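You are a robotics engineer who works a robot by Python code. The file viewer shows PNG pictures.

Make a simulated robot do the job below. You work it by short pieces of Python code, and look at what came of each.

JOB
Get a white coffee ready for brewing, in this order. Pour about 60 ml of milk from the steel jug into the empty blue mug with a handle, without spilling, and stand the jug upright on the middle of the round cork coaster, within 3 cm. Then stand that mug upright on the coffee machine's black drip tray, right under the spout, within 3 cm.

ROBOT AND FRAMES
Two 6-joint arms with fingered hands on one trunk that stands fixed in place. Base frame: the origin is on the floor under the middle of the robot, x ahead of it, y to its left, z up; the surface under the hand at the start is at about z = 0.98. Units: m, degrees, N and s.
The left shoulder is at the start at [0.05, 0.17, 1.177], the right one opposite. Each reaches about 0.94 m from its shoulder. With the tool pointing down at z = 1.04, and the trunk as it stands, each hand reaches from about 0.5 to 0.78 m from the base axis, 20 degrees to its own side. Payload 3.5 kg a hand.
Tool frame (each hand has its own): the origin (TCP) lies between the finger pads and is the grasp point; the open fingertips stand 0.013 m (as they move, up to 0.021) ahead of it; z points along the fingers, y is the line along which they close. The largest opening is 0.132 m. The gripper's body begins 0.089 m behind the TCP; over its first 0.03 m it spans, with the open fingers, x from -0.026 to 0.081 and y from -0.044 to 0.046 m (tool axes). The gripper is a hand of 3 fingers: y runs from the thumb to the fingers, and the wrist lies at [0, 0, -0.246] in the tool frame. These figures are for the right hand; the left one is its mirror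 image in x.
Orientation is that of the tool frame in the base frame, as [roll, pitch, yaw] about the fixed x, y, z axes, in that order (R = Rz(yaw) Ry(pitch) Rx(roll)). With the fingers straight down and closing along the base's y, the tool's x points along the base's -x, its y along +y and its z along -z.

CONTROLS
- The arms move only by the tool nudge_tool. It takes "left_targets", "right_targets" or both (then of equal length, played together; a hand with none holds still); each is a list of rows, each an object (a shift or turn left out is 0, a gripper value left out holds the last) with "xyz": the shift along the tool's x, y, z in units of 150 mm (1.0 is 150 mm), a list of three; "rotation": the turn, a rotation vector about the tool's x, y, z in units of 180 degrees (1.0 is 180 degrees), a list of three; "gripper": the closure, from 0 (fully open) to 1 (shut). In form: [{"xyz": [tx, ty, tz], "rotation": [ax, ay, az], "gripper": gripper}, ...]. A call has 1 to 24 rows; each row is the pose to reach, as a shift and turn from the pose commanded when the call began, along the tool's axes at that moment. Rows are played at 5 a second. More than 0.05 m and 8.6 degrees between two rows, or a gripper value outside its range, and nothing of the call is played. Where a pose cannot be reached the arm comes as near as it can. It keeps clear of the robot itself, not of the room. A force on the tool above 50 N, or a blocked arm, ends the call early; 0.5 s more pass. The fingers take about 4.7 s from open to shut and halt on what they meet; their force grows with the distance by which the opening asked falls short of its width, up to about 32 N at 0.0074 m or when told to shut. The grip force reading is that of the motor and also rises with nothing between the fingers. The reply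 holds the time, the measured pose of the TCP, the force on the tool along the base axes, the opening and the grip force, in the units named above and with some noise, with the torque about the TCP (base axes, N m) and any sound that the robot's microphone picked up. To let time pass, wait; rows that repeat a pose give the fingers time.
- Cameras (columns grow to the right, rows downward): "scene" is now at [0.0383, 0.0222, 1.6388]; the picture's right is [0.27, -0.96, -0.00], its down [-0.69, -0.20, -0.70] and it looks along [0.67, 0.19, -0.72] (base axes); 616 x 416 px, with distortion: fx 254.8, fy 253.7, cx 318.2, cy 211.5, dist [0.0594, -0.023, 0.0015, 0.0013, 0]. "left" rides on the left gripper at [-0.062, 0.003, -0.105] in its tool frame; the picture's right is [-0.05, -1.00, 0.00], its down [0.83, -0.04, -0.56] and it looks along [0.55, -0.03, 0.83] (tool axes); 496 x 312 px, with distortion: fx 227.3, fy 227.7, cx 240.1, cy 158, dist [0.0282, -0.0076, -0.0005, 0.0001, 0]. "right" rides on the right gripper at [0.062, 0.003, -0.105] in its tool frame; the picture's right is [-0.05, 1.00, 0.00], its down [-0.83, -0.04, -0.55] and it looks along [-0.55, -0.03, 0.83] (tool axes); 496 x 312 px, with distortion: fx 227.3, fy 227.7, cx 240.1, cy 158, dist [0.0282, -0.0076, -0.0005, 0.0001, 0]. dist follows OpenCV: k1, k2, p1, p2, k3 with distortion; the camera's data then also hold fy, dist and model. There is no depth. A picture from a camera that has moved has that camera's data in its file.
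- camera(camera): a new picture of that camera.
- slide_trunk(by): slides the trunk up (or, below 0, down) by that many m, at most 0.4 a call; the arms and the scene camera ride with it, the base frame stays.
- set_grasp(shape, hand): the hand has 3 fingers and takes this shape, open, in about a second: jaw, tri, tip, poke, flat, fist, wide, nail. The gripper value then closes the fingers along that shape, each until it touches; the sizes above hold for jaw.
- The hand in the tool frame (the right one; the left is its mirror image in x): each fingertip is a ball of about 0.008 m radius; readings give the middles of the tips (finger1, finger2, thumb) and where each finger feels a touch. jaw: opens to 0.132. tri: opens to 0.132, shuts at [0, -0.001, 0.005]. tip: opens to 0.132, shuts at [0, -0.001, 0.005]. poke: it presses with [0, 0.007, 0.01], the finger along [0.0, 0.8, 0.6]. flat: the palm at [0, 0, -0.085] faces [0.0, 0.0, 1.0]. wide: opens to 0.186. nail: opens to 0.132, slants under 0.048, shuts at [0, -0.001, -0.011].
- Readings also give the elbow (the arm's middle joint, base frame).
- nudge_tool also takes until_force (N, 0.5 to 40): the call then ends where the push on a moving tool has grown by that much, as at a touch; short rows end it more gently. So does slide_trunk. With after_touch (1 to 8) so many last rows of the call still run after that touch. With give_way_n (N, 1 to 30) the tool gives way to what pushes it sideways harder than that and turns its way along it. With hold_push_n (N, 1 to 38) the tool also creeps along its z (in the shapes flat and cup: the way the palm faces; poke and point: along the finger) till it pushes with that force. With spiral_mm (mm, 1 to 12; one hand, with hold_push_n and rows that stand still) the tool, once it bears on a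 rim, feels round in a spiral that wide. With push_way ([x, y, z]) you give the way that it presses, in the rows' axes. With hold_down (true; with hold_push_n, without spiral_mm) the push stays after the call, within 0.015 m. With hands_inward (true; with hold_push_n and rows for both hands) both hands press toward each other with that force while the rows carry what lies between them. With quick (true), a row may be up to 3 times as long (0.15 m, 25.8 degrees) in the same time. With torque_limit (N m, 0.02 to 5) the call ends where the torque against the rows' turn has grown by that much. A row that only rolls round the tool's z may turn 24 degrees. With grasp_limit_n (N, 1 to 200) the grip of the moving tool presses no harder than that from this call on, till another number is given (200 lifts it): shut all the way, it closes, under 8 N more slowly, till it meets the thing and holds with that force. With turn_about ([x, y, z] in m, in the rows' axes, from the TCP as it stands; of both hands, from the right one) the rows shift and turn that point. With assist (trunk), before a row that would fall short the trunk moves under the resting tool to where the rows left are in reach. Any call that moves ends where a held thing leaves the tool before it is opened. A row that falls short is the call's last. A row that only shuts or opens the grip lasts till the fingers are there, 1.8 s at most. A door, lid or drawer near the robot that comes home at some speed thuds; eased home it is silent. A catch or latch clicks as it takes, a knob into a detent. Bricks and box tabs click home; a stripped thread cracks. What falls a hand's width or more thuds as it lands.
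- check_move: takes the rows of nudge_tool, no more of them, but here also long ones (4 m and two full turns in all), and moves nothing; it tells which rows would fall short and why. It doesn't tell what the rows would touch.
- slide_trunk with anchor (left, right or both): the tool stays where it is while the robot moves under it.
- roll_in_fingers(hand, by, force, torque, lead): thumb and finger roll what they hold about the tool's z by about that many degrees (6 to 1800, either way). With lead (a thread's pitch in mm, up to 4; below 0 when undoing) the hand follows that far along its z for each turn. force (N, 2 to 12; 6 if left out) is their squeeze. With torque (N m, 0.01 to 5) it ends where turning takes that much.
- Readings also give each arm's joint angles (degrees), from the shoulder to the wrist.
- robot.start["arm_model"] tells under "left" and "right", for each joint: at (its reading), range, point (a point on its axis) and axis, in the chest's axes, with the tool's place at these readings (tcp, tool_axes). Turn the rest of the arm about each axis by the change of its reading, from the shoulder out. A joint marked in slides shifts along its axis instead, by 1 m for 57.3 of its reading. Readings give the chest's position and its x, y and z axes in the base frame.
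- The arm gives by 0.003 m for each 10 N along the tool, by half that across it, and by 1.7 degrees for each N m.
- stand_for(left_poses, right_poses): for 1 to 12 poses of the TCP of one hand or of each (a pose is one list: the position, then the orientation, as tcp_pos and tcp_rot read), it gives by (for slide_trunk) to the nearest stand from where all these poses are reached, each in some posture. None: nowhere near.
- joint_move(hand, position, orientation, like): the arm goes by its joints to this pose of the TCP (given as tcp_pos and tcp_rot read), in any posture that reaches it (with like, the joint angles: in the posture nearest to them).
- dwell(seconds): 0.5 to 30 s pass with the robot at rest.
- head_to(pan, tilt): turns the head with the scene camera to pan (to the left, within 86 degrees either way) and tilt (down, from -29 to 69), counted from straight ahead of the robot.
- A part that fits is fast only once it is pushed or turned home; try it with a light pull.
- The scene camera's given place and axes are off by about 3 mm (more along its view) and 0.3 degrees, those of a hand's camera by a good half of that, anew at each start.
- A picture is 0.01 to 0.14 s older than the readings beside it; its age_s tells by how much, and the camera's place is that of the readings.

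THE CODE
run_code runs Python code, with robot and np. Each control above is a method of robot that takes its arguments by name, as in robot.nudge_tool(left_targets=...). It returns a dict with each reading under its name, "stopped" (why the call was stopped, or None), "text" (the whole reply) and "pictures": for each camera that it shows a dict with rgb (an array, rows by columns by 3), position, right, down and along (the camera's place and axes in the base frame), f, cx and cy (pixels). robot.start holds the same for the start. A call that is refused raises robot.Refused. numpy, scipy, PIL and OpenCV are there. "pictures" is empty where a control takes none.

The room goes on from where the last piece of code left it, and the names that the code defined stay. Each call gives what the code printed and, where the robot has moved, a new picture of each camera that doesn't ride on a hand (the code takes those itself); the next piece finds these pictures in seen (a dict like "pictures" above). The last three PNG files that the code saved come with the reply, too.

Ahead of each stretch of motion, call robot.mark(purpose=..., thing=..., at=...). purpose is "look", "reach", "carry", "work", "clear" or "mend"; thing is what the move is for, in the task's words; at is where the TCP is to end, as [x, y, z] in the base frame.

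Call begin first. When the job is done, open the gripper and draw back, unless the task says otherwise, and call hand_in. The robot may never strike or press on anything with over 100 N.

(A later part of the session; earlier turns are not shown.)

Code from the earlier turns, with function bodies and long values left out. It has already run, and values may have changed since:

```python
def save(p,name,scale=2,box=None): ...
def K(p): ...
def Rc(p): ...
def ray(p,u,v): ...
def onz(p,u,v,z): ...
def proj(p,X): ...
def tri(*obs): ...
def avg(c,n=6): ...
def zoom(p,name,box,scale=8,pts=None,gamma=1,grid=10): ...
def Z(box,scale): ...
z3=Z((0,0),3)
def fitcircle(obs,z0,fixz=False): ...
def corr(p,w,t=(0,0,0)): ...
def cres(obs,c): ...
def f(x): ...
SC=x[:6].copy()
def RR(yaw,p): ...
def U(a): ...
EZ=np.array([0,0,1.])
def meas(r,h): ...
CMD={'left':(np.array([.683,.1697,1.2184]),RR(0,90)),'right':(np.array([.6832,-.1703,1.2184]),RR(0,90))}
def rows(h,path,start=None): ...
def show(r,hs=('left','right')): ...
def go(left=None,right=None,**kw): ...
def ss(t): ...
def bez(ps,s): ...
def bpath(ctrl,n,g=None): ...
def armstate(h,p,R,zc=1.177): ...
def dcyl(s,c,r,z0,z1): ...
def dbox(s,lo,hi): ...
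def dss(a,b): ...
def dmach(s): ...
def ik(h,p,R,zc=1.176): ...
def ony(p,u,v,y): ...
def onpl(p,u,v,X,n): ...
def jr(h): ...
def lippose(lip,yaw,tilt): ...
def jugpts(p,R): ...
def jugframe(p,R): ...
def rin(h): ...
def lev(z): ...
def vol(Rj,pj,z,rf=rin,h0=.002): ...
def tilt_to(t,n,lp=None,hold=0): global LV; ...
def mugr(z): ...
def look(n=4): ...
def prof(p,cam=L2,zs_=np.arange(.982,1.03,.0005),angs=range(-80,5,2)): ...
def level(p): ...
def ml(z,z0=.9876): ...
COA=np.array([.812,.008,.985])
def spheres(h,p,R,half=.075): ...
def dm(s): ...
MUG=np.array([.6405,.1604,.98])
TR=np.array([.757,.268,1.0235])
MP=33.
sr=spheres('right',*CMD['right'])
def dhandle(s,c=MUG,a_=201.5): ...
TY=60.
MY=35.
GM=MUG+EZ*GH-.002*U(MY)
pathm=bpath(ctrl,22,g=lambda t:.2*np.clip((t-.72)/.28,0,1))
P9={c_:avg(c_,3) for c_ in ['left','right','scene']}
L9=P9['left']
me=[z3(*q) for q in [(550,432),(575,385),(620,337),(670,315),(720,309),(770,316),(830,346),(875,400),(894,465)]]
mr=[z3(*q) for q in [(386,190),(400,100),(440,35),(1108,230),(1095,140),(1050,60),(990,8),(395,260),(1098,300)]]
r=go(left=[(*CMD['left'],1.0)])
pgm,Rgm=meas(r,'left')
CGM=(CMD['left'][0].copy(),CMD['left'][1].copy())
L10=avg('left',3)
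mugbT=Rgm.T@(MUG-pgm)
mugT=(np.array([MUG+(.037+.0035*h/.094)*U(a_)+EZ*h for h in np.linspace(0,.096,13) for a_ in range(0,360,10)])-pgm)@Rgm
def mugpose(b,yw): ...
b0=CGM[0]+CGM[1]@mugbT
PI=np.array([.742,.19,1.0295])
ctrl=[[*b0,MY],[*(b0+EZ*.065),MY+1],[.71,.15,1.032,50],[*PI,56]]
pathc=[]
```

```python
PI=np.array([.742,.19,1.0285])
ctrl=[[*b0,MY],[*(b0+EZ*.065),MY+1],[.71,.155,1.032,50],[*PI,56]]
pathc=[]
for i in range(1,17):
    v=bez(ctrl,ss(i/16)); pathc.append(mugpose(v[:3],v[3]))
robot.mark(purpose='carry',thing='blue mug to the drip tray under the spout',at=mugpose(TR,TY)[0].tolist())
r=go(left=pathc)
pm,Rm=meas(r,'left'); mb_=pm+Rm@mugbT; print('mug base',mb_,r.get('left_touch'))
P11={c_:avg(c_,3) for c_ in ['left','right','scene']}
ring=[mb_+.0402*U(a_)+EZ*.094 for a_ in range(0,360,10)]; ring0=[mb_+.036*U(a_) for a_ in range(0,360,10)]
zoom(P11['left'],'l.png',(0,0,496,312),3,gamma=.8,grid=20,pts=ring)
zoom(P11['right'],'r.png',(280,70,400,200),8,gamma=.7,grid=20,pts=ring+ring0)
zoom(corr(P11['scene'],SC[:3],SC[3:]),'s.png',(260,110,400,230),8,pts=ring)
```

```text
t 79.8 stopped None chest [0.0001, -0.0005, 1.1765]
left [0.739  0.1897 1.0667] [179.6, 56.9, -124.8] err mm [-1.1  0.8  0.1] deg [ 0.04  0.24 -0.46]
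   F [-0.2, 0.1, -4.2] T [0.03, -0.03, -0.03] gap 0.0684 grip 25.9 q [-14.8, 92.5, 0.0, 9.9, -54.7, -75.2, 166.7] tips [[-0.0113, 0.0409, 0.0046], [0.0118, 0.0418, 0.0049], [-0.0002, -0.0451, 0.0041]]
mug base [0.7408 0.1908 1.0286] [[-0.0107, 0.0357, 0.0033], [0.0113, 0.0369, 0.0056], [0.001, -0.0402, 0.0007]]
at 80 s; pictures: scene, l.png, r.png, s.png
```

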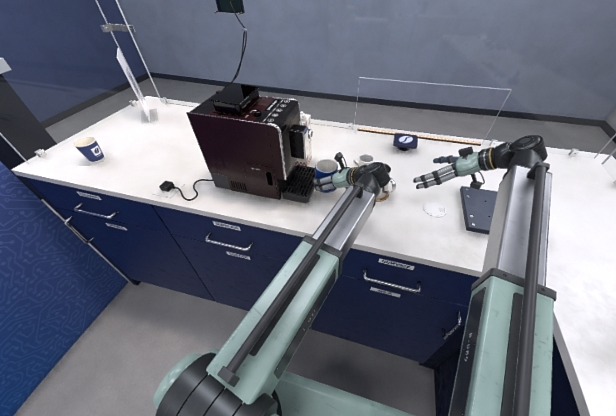

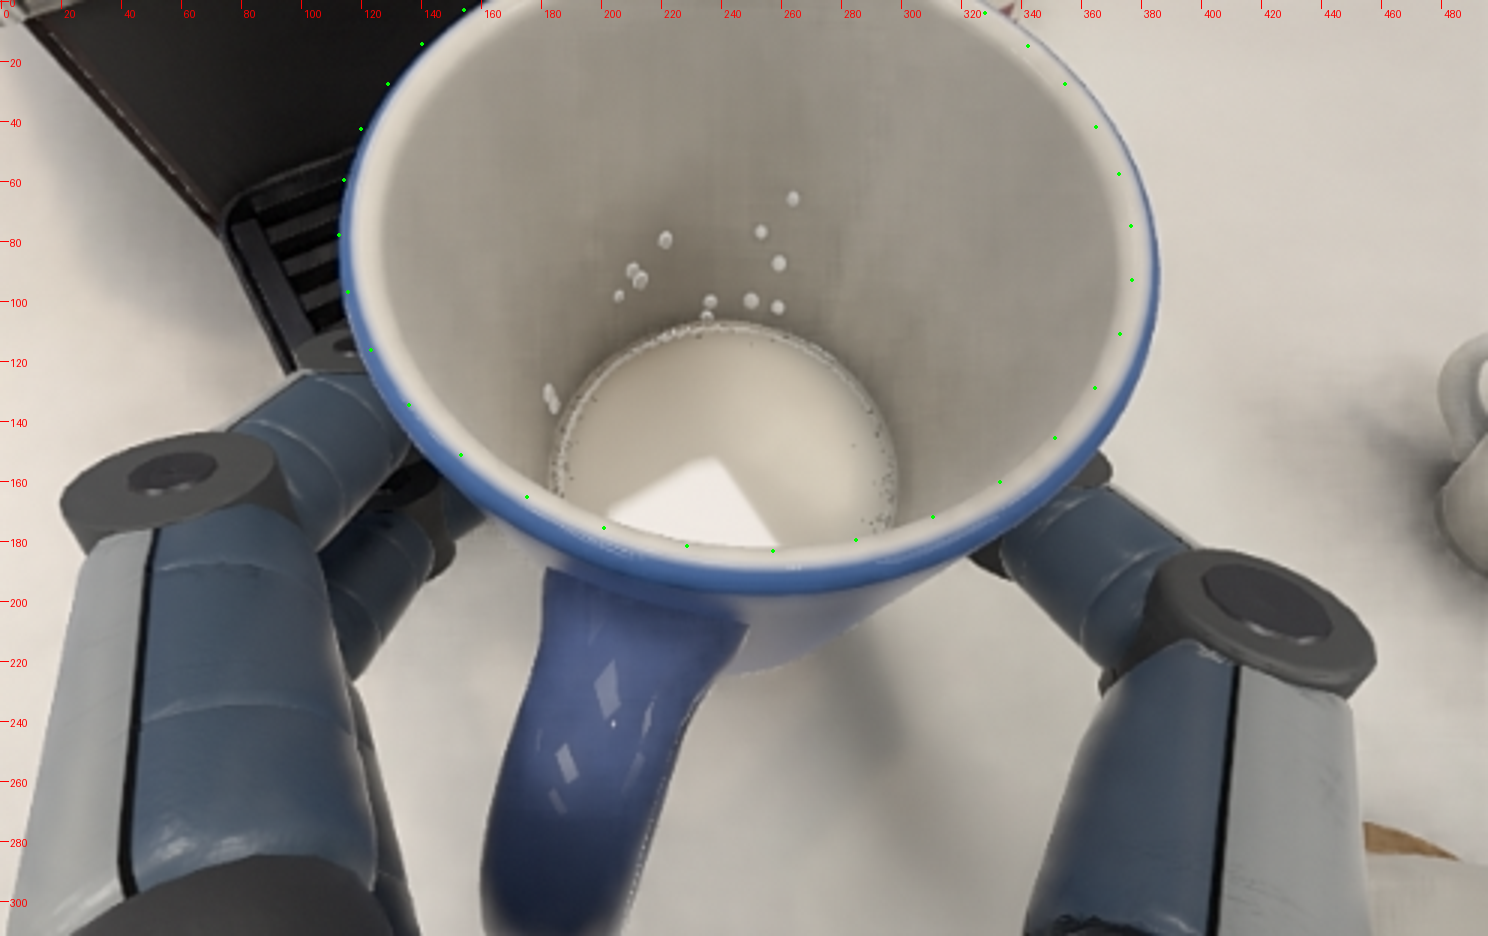

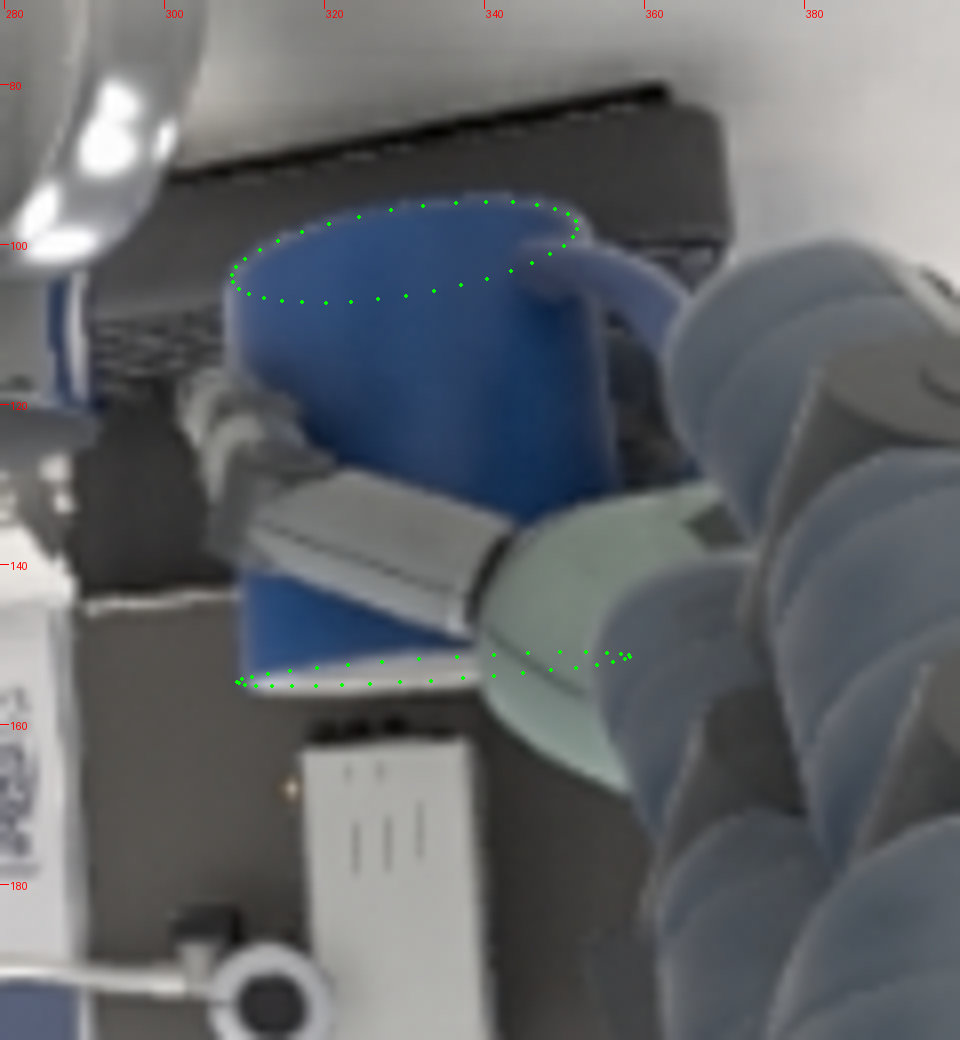

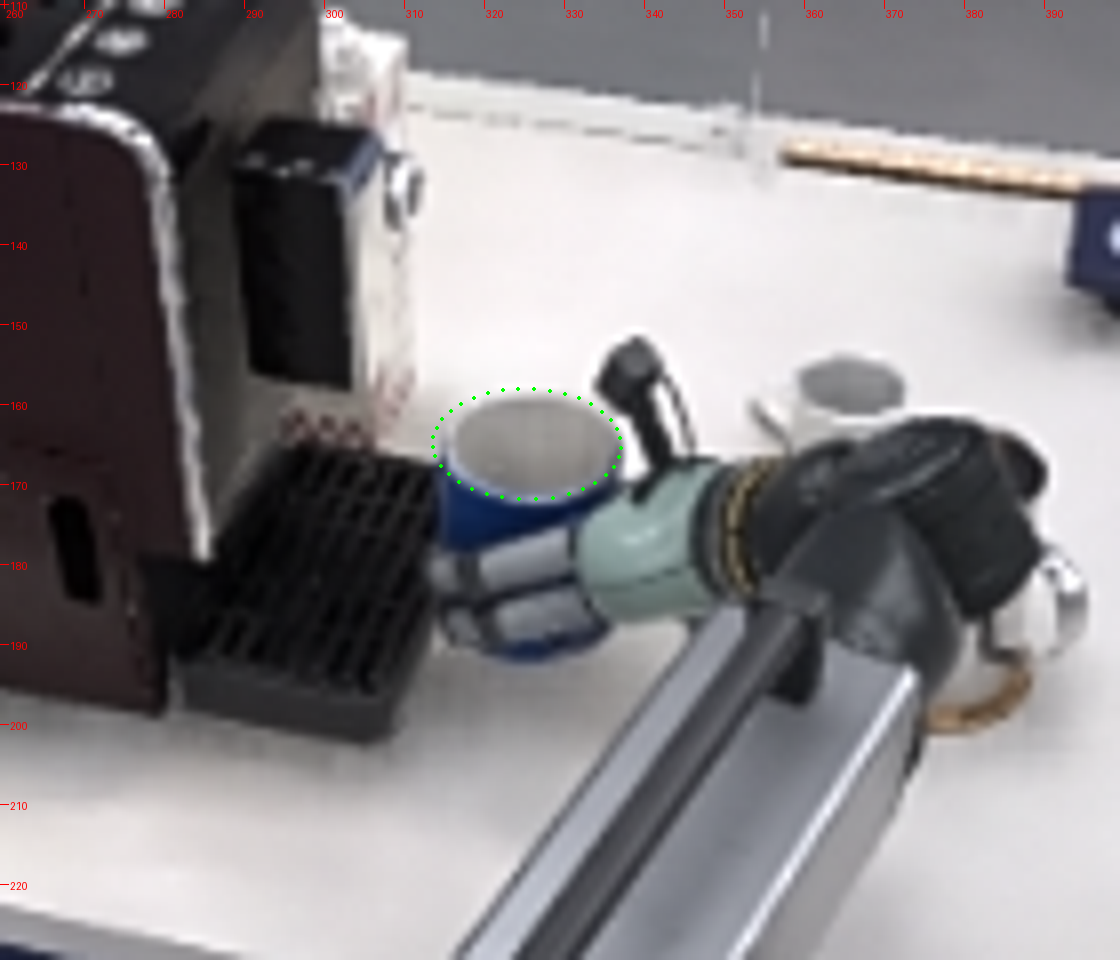

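```python
def mugpose(b,yw,dp=0): return np.array(b)-RR(yw,MP)@mugbT,RR(yw,MP+dp)
IN=np.array([.758,.267,1.0278])
path=[]
for i in range(1,19):
    t=i/18; s=.5*t+.5*ss(t); v=bez([[*PI,56,0],[.753,.225,1.0278,59,1.0],[*IN,TY,.9]],s); path.append(mugpose(v[:3],v[3],v[4]))
print(max(ik('left',*q,1.176)[5] for q in path), dm(spheres('left',*path[-1],.045)))
t=robot.check_move(left_targets=rows('left',path))['text']; print(t)
if t.startswith('every'):
    r=go(left=path,until_force=3.5)
    pm,Rm=meas(r,'left'); mb_=pm+RR(TY,MP)@mugbT; print('mug base',mb_,r.get('left_touch'))
    P12={c_:avg(c_,3) for c_ in ['left','right','scene']}
    zoom(P12['left'],'l.png',(0,0,496,312),3,gamma=.7,grid=20)
    zoom(P12['right'],'r.png',(280,70,400,220),7,gamma=.7,grid=20)
    zoom(P12['scene'],'s.png',(260,110,380,220),9,gamma=.7)
```

```text
167.21866186178613 [0.0097 0.0191 0.0206]
every row is in reach
left fingertips at the last pose, as now bent (base frame): [[0.725, 0.296, 1.074], [0.718, 0.285, 1.054], [0.796, 0.247, 1.065]]
t 84.0 stopped None chest [0.0002, -0.0004, 1.1765]
left [0.7557 0.2673 1.0674] [-180.0, 56.2, -120.0] err mm [-0.5  1.6  1.5] deg [ 0.09 -0.05  0.  ]
   F [-0.2, 0.4, -3.1] T [0.01, -0.01, 0.0] gap 0.0684 grip 26.0 q [-7.6, 92.6, 0.0, 10.8, -53.4, -72.9, 164.9] tips [[-0.0113, 0.0409, 0.0046], [0.0118, 0.0418, 0.0049], [-0.0002, -0.0451, 0.0041]]
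mug base [0.7575 0.2686 1.0293] [[-0.0108, 0.0357, 0.0038], [0.0109, 0.0371, 0.0061], [0.001, -0.0404, 0.0016]]
at 84 s; pictures: scene, l.png, r.png, s.png
```

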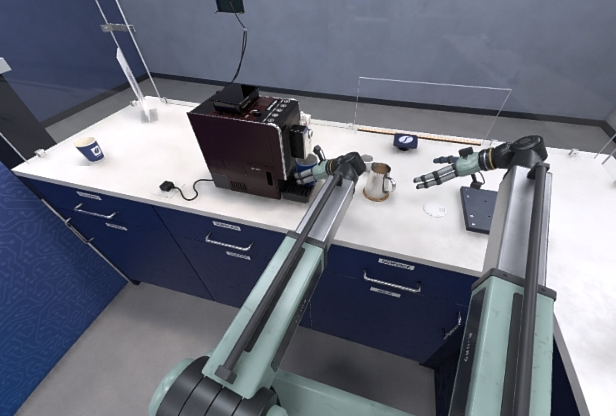

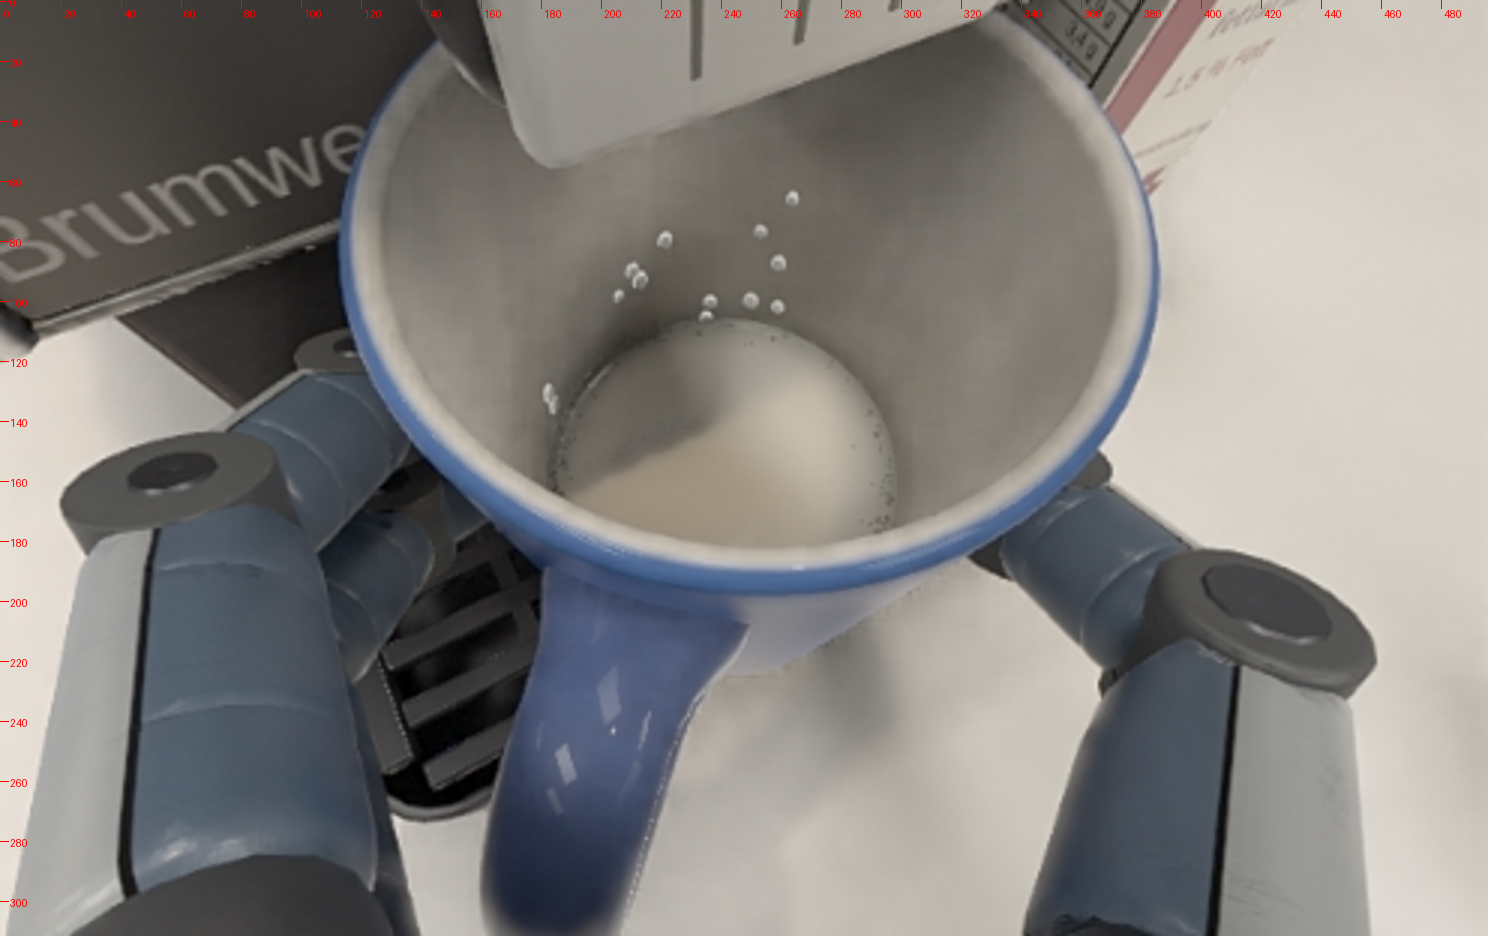

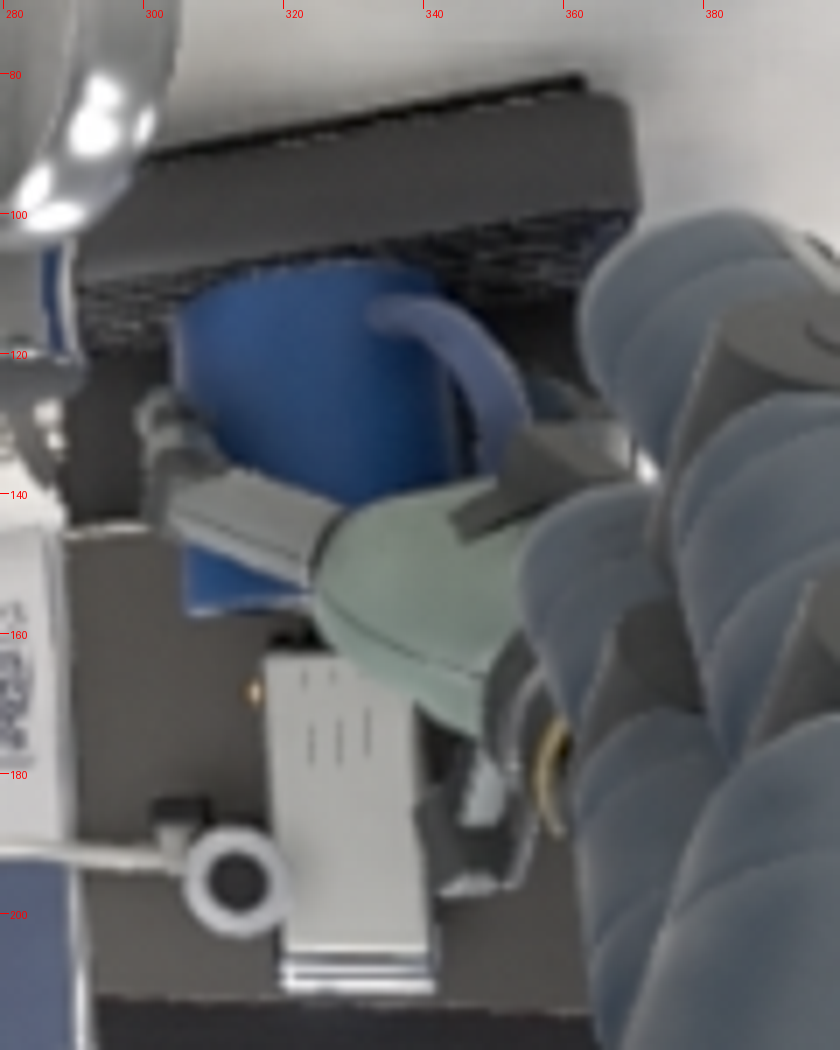

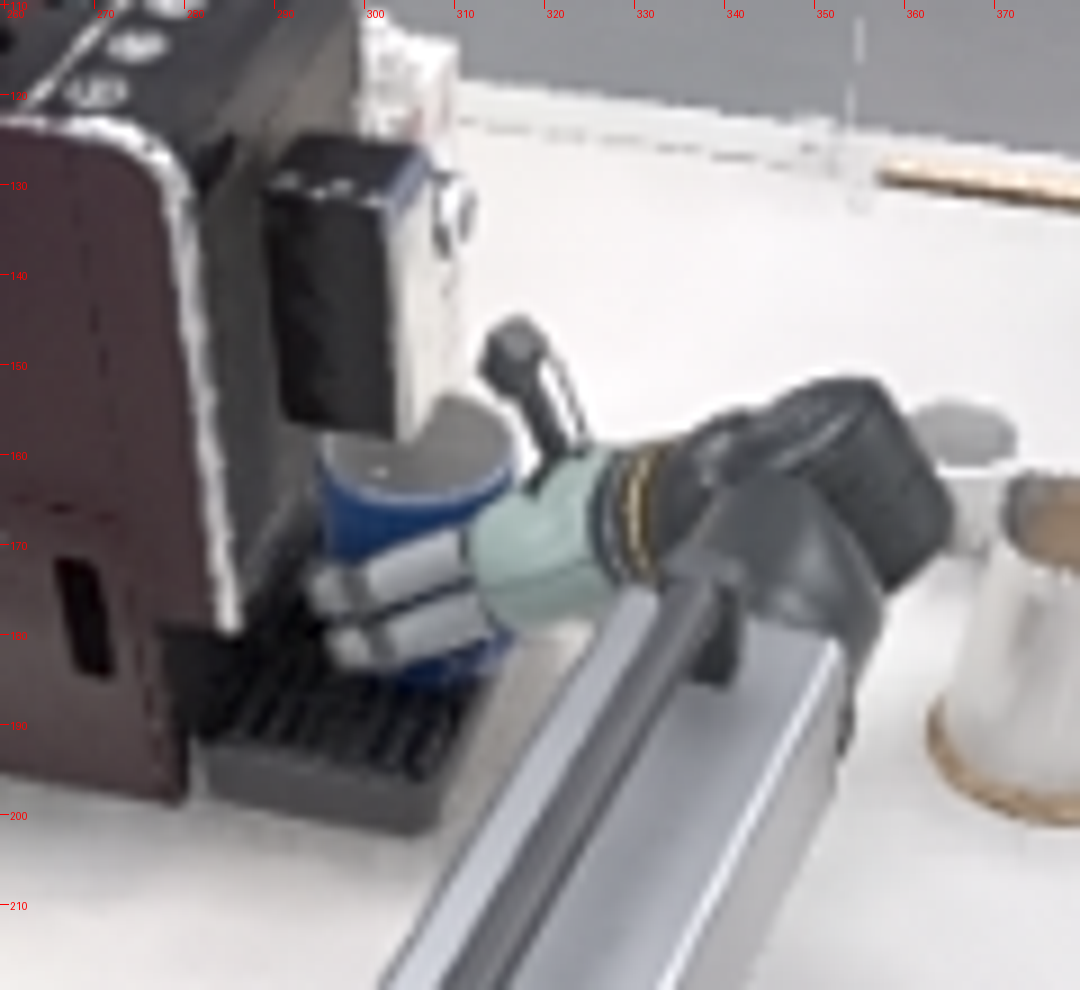

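```python
L12=P12['left']
pe=onz(L12,*z3(330,228),1.087); print('panel',pe,onz(L12,*z3(60,328),1.087),'housing',onz(L12,*z3(560,168),1.1365),onz(L12,*z3(950,25),1.1365))
dy=float(np.clip(pe[1]-.004-.0405-mb_[1],0,.003)); print(dy)
p0,R0=CMD['left']
r=go(left=[(p0+np.array([0,dy*min(1,dz/.003),-dz]),R0) for dz in (.0015,.003,.004,.005,.006,.007,.008,.009,.010)],until_force=3.2)
print(r.get('left_touch'))
L13=avg('left',2); zoom(L13,'l.png',(0,0,496,312),3,gamma=.7,grid=20)
zoom(avg('right',3),'r.png',(280,70,400,220),7,gamma=.7,grid=20)
```

```text
panel [0.7123 0.3184 1.087 ] [0.6733 0.3168 1.087 ] housing [0.7368 0.263  1.1365] [0.7735 0.2633 1.1365]
0.003
t 85.8 stopped stopped in row 7 (left hand): the force on the tool changed by as much as was asked; the commanded pose now lies on the row's line, as far along as the tool got chest [0.0001, -0.0004, 1.1765]
left [0.755  0.2691 1.0628] [179.9, 56.2, -120.3] err mm [0. 0. 0.] deg [0. 0. 0.]
   F [0.6, 0.8, -1.6] T [0.02, 0.06, -0.04] gap 0.0684 grip 26.0 q [-7.4, 92.3, 0.0, 10.8, -53.4, -72.6, 164.9] tips [[-0.0113, 0.0409, 0.0046], [0.0118, 0.0418, 0.0049], [-0.0002, -0.0451, 0.0041]]
[[-0.0111, 0.0358, 0.0042], [0.0111, 0.0367, 0.0054], [0.0018, -0.0398, 0.0011]]
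at 86 s; pictures: scene, l.png, r.png
```

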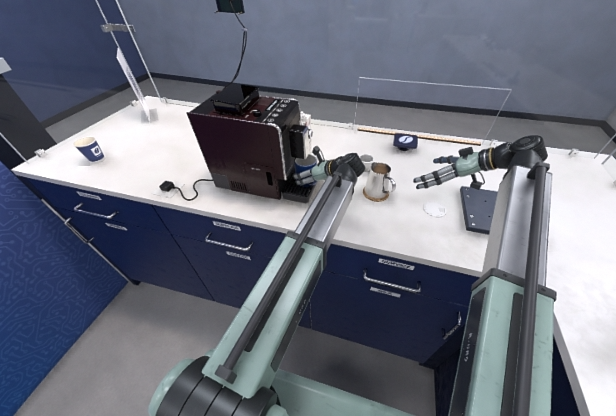

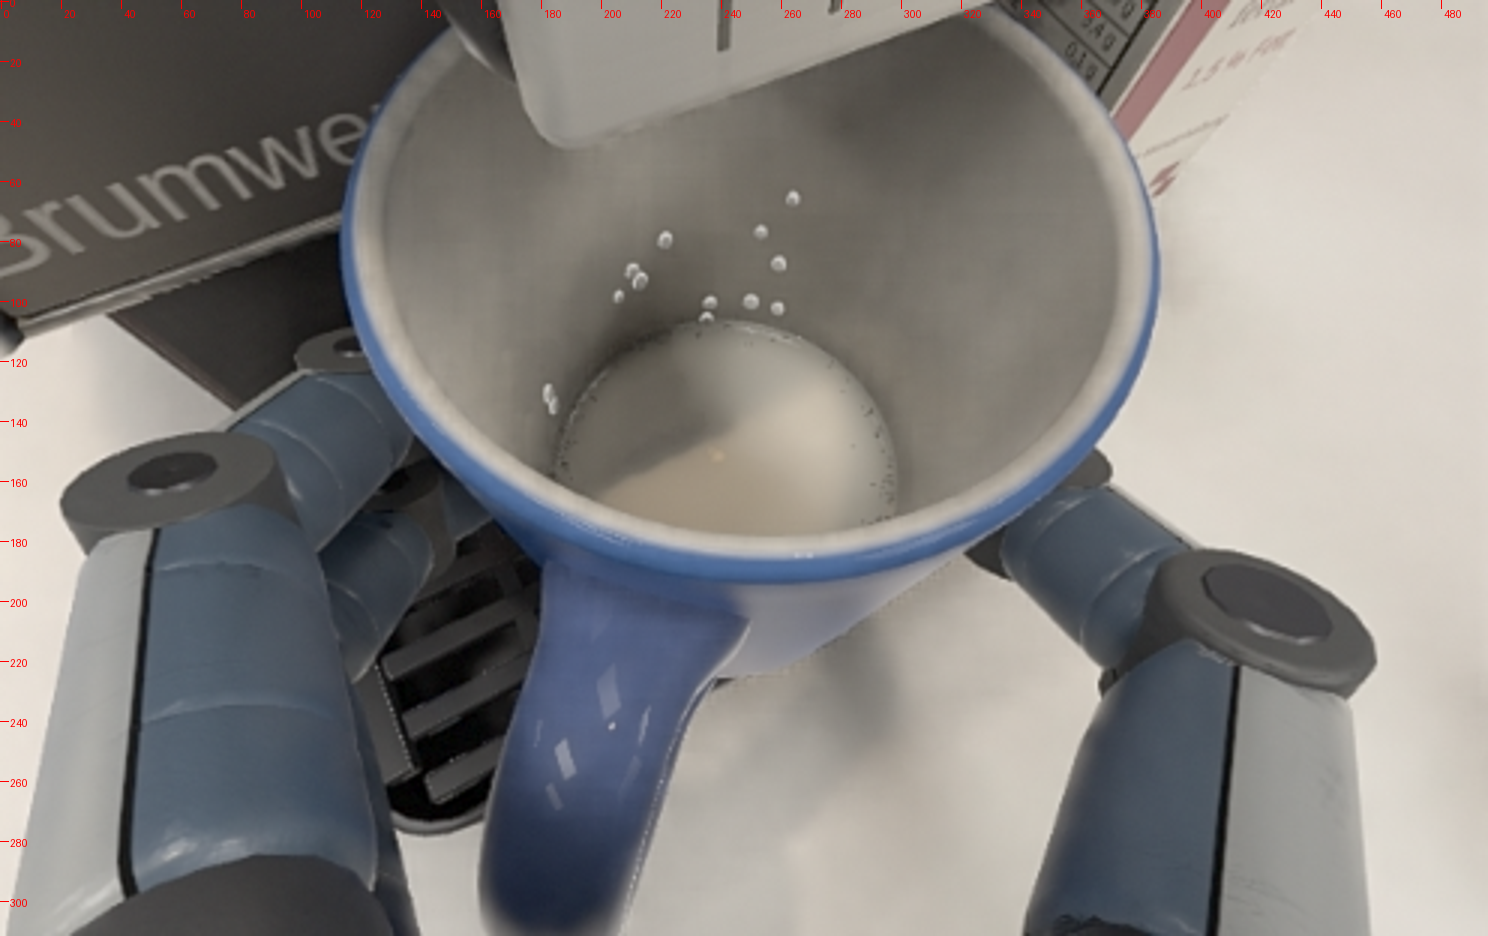

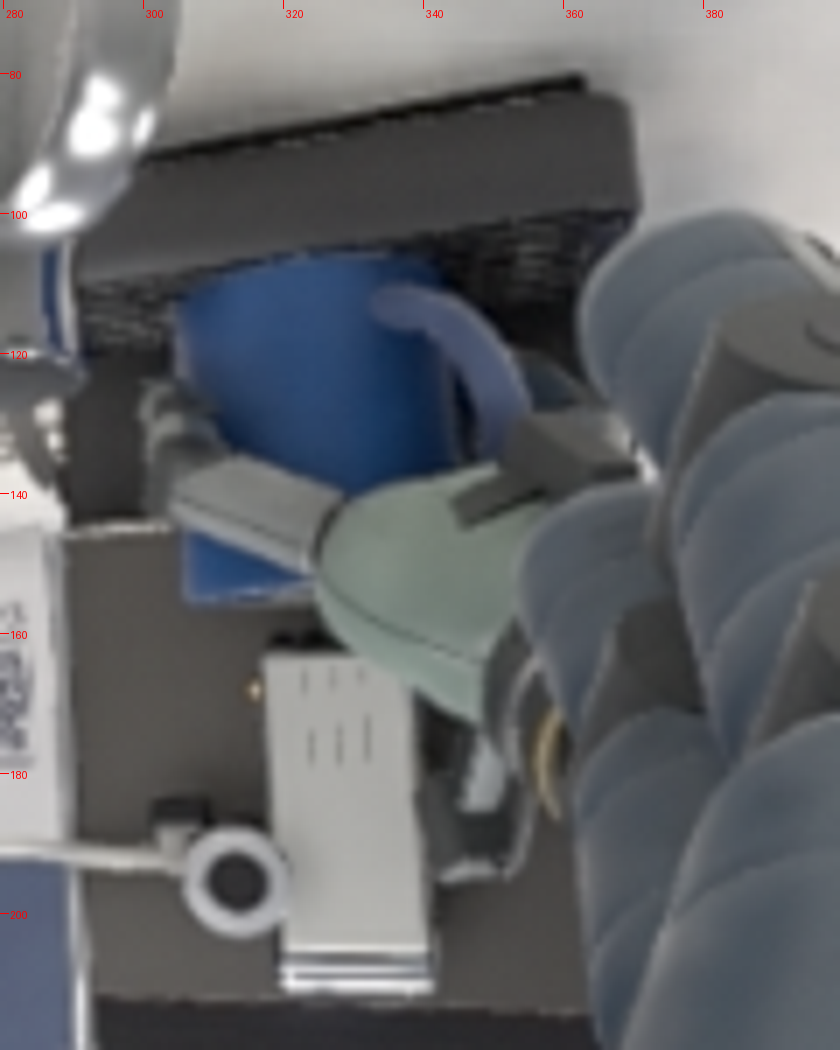

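```python
p0,R0=CMD['left']; MT=p0+RR(TY,MP)@mugbT; print('mug',MT)
END=np.array([.665,.135,1.135])
path=[(p0,R0,.2)]+bpath([[*p0,59.8,33.8],[*(p0-.08*U(60)+EZ*.022),59,35],[*END,52,40]],13,g=lambda t:.2*(1-np.clip((t-.45)/.5,0,1)))
ok=True
for p,R,g in path:
    s=spheres('left',p,R,.075-.07*g); q=ik('left',p,R)
    dd=(dcyl(s,MT,.0405,1.024,1.12),dhandle(s,MT,226.5),*dm(s),dss(s,sr),dcyl(s,COA,.08,.98,1.095)); ok&=min(dd)>.004 and q[5]<168.5
    print(p,np.round(q,1),np.round(dd,3))
t=robot.check_move(left_targets=rows('left',path))['text']; print(t)
if ok and t.startswith('every'):
    robot.mark(purpose='clear',thing='blue mug',at=END.tolist())
    r=go(left=path)
    PF={c_:avg(c_,4) for c_ in ['left','right','scene']}
    zoom(PF['left'],'l.png',(0,0,496,312),3,gamma=.9,grid=20)
    zoom(PF['right'],'r.png',(200,0,400,220),5,gamma=.7,grid=20)
    zoom(corr(PF['scene'],SC[:3],SC[3:]),'s.png',(260,100,440,240),8,gamma=.8,pts=[MT+.0402*U(a_)+EZ*.094 for a_ in range(0,360,20)])
```

```text
mug [0.7568 0.2704 1.0247]
[0.755  0.2691 1.0628] [ -7.3  92.2  10.8 -53.4 -72.5 164.9] [0.011 0.013 0.003 0.016 0.018 0.154 0.077]
[0.7536 0.2668 1.0635] [ -7.6  92.3  10.7 -53.4 -72.7 164.9] [0.011 0.015 0.004 0.018 0.018 0.153 0.077]
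[0.7499 0.2603 1.0657] [ -8.2  92.6  10.5 -53.3 -73.3 165. ] [0.012 0.018 0.008 0.025 0.02  0.149 0.076]
[0.744  0.2504 1.0693] [ -9.1  93.   10.3 -53.2 -74.2 165. ] [0.014 0.025 0.014 0.036 0.024 0.144 0.075]
[0.7364 0.238  1.0742] [-10.3  93.6   9.9 -52.9 -75.3 165. ] [0.019 0.032 0.024 0.049 0.029 0.14  0.074]
[0.7275 0.2239 1.0804] [-11.7  94.5   9.5 -52.4 -76.6 164.7] [0.027 0.033 0.037 0.061 0.035 0.137 0.065]
[0.7176 0.2087 1.0878] [-13.1  95.5   9.1 -51.8 -78.  164.2] [0.038 0.033 0.052 0.065 0.043 0.136 0.057]
[0.7073 0.1932 1.0961] [-14.6  96.6   8.7 -51.1 -79.3 163.5] [0.053 0.04  0.066 0.073 0.053 0.138 0.052]
[0.6969 0.1783 1.1049] [-16.   97.9   8.3 -50.2 -80.7 162.6] [0.068 0.051 0.08  0.085 0.068 0.141 0.048]
[0.6871 0.1645 1.1138] [-17.4  99.2   7.9 -49.3 -82.  161.7] [0.083 0.065 0.094 0.097 0.083 0.143 0.045]
[0.6783 0.1526 1.1219] [-18.5 100.4   7.6 -48.5 -83.1 160.7] [0.096 0.078 0.106 0.109 0.098 0.146 0.045]
[0.6713 0.1433 1.1287] [-19.4 101.5   7.3 -47.8 -84.  159.8] [0.107 0.089 0.116 0.119 0.11  0.148 0.046]
[0.6667 0.1372 1.1333] [-20.  102.2   7.2 -47.3 -84.6 159.2] [0.115 0.097 0.122 0.126 0.118 0.146 0.045]
[0.665 0.135 1.135] [-20.2 102.4   7.1 -47.1 -84.8 159. ] [0.117 0.1   0.124 0.129 0.121 0.144 0.046]
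every row is in reach
left fingertips at the last pose, as now bent (base frame): [[0.64, 0.169, 1.141], [0.63, 0.158, 1.123], [0.703, 0.11, 1.132]]
at 86 s; pictures: scene
```

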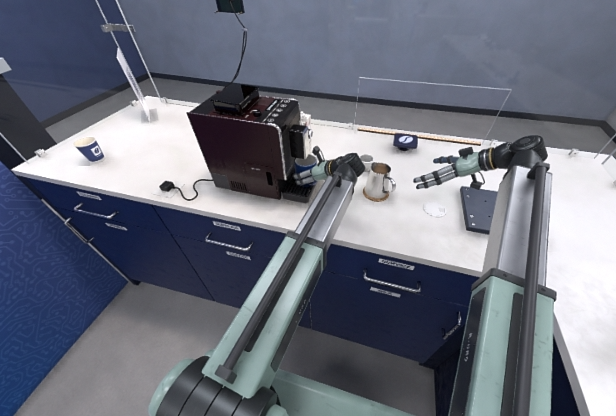

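```python
path=[(p0,R0,.25)]+bpath([[*p0,59.8,33.8],[*(p0-.08*U(60)+EZ*.022),59,35],[*END,52,40]],13,g=lambda t:.25*(1-np.clip((t-.35)/.55,0,1)))
robot.mark(purpose='clear',thing='blue mug',at=END.tolist())
r=go(left=path); print([l for l in r['text'].split('\n') if 'sound' in l or 'touch' in l or 'hear' in l])
PF={c_:avg(c_,4) for c_ in ['left','right','scene']}
zoom(PF['left'],'l.png',(0,0,496,312),3,gamma=.9,grid=20)
zoom(PF['right'],'r.png',(200,0,400,220),5,gamma=.7,grid=20)
zoom(corr(PF['scene'],SC[:3],SC[3:]),'s.png',(260,100,440,240),8,gamma=.8,pts=[MT+.0402*U(a_)+EZ*.094 for a_ in range(0,360,20)])
```

```text
t 90.2 stopped None chest [-0.0002, -0.0007, 1.1765]
left [0.6658 0.1357 1.1343] [-179.8, 50.1, -127.7] err mm [ 0.8  0.7 -0.7] deg [ 0.   -0.16  0.15]
   F [0.9, -0.3, -0.6] T [-0.02, 0.02, -0.02] gap 0.1321 grip 0.0 q [-20.1, 102.5, 0.0, 7.2, -47.1, -84.9, 159.1] tips [[-0.0116, 0.0744, 0.006], [0.0122, 0.0747, 0.0046], [-0.0006, -0.0763, 0.0036]]
[]
at 90 s; pictures: scene, l.png, r.png, s.png
```

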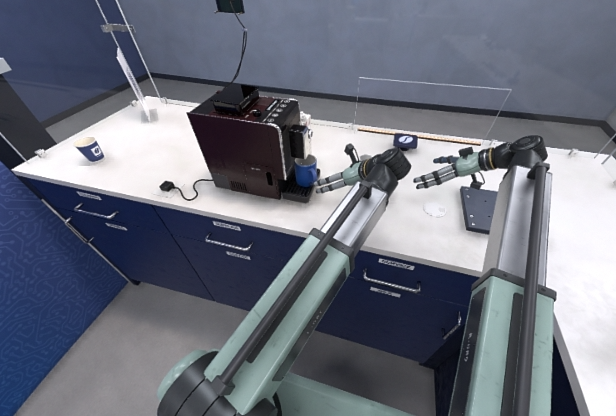

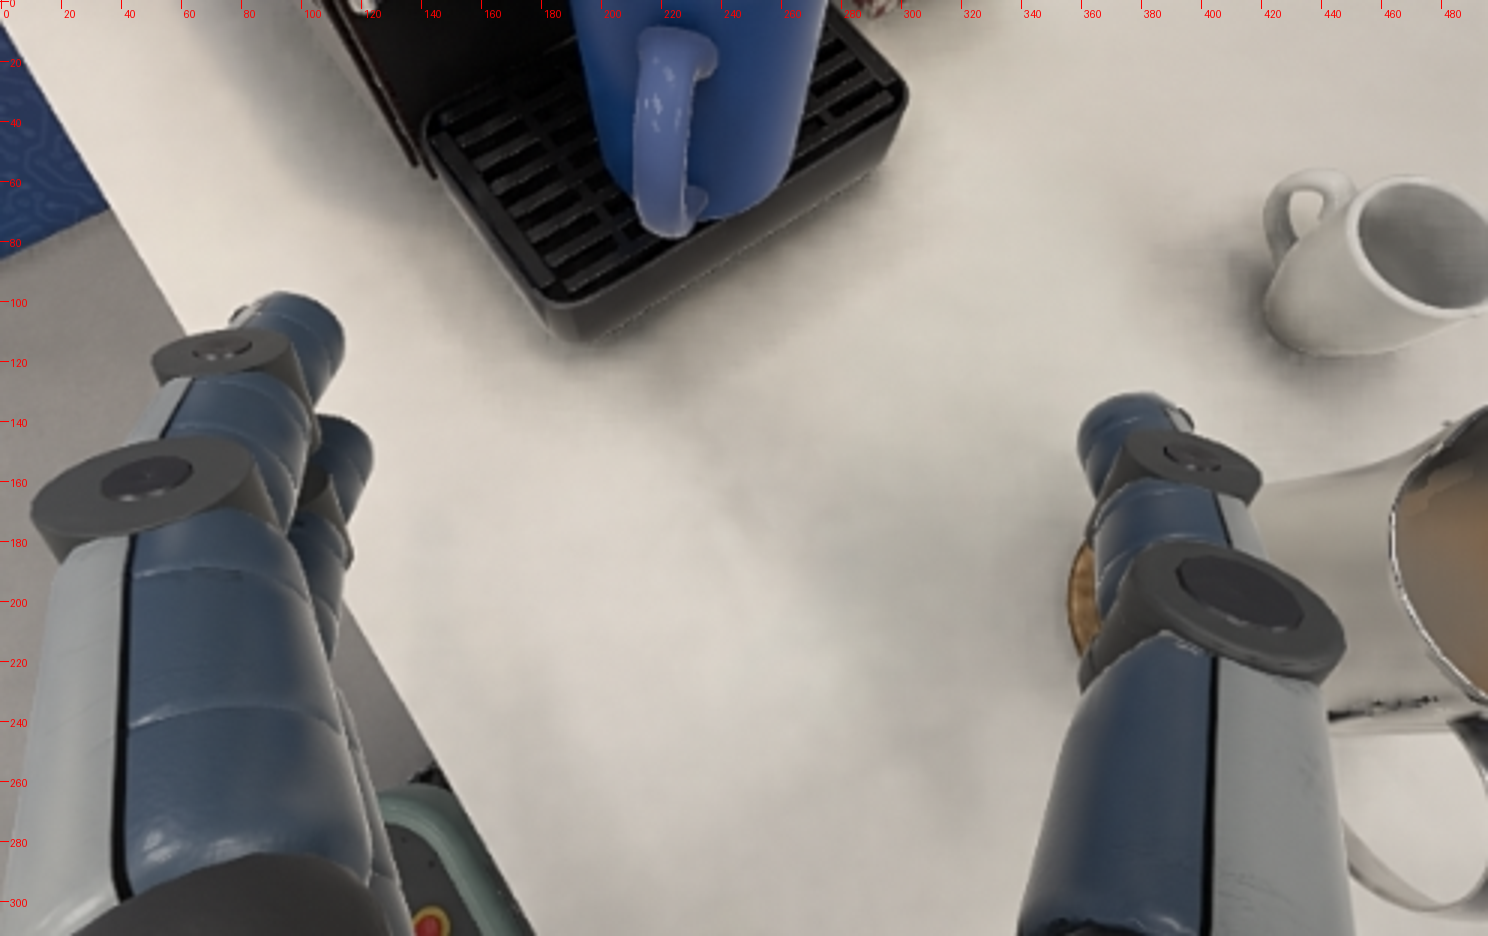

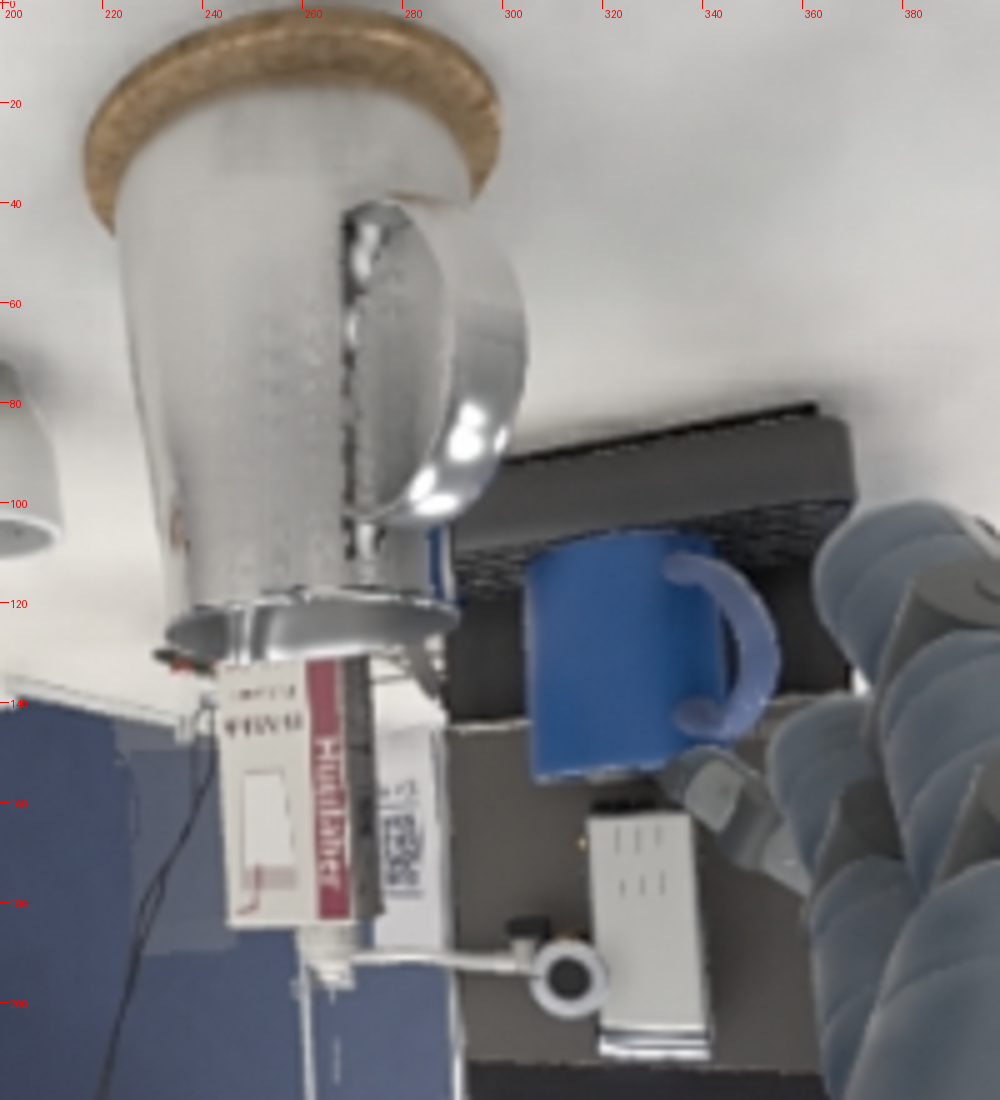

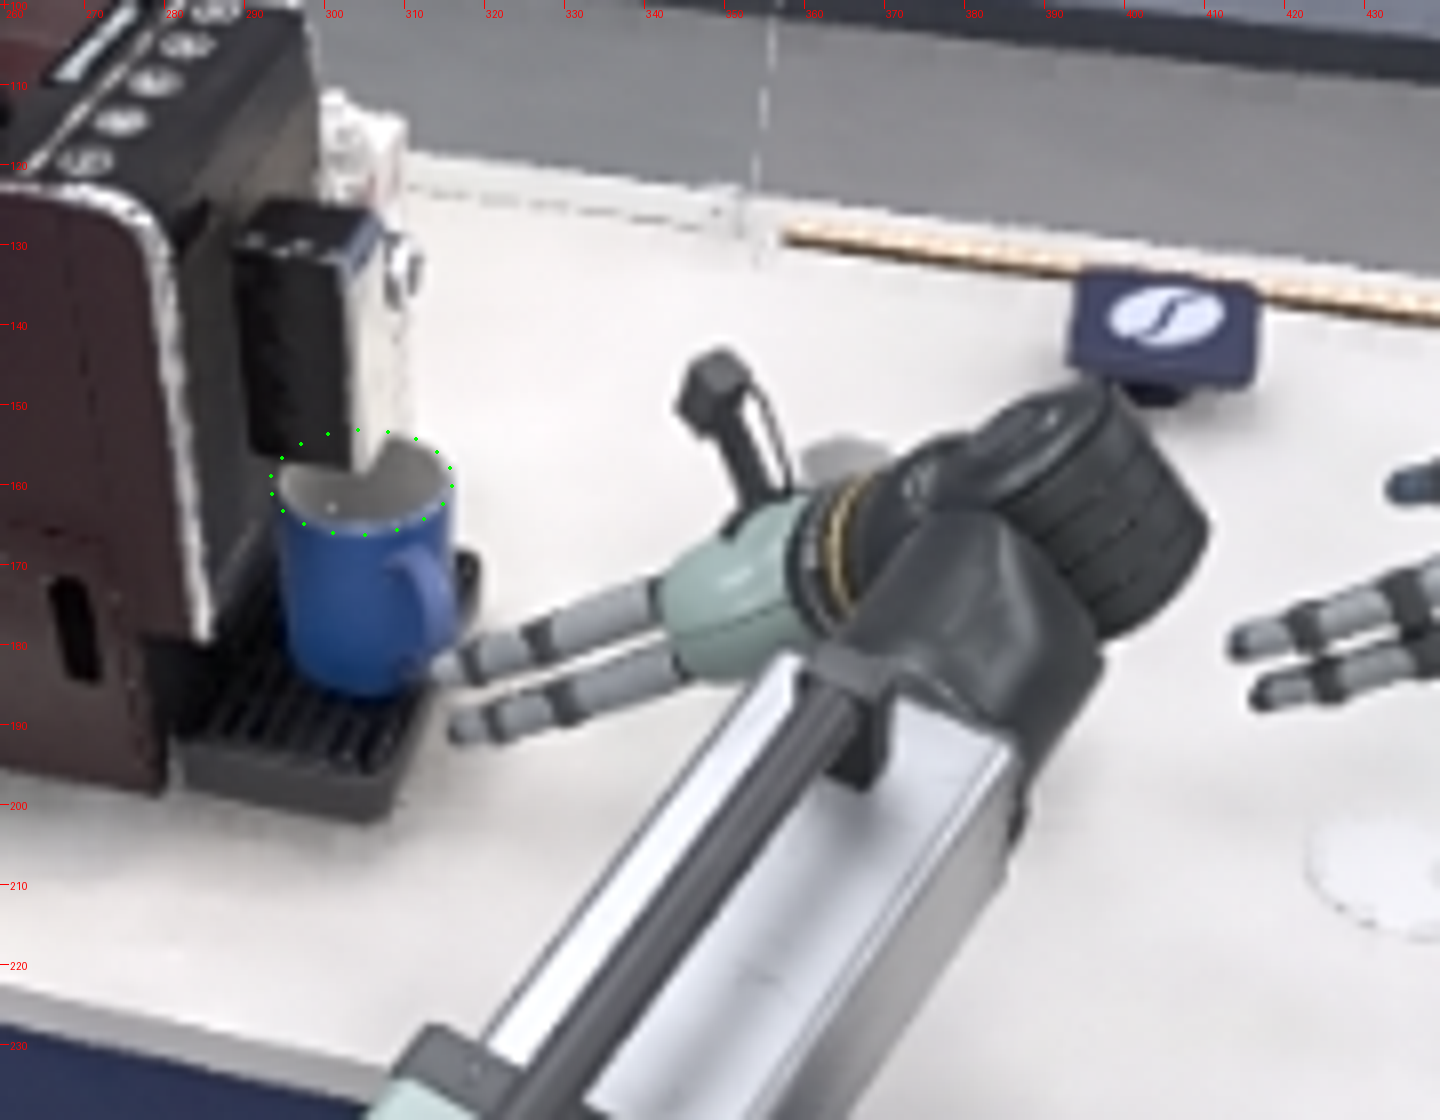

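Request:
hand_in()

```text
Handed in.
```

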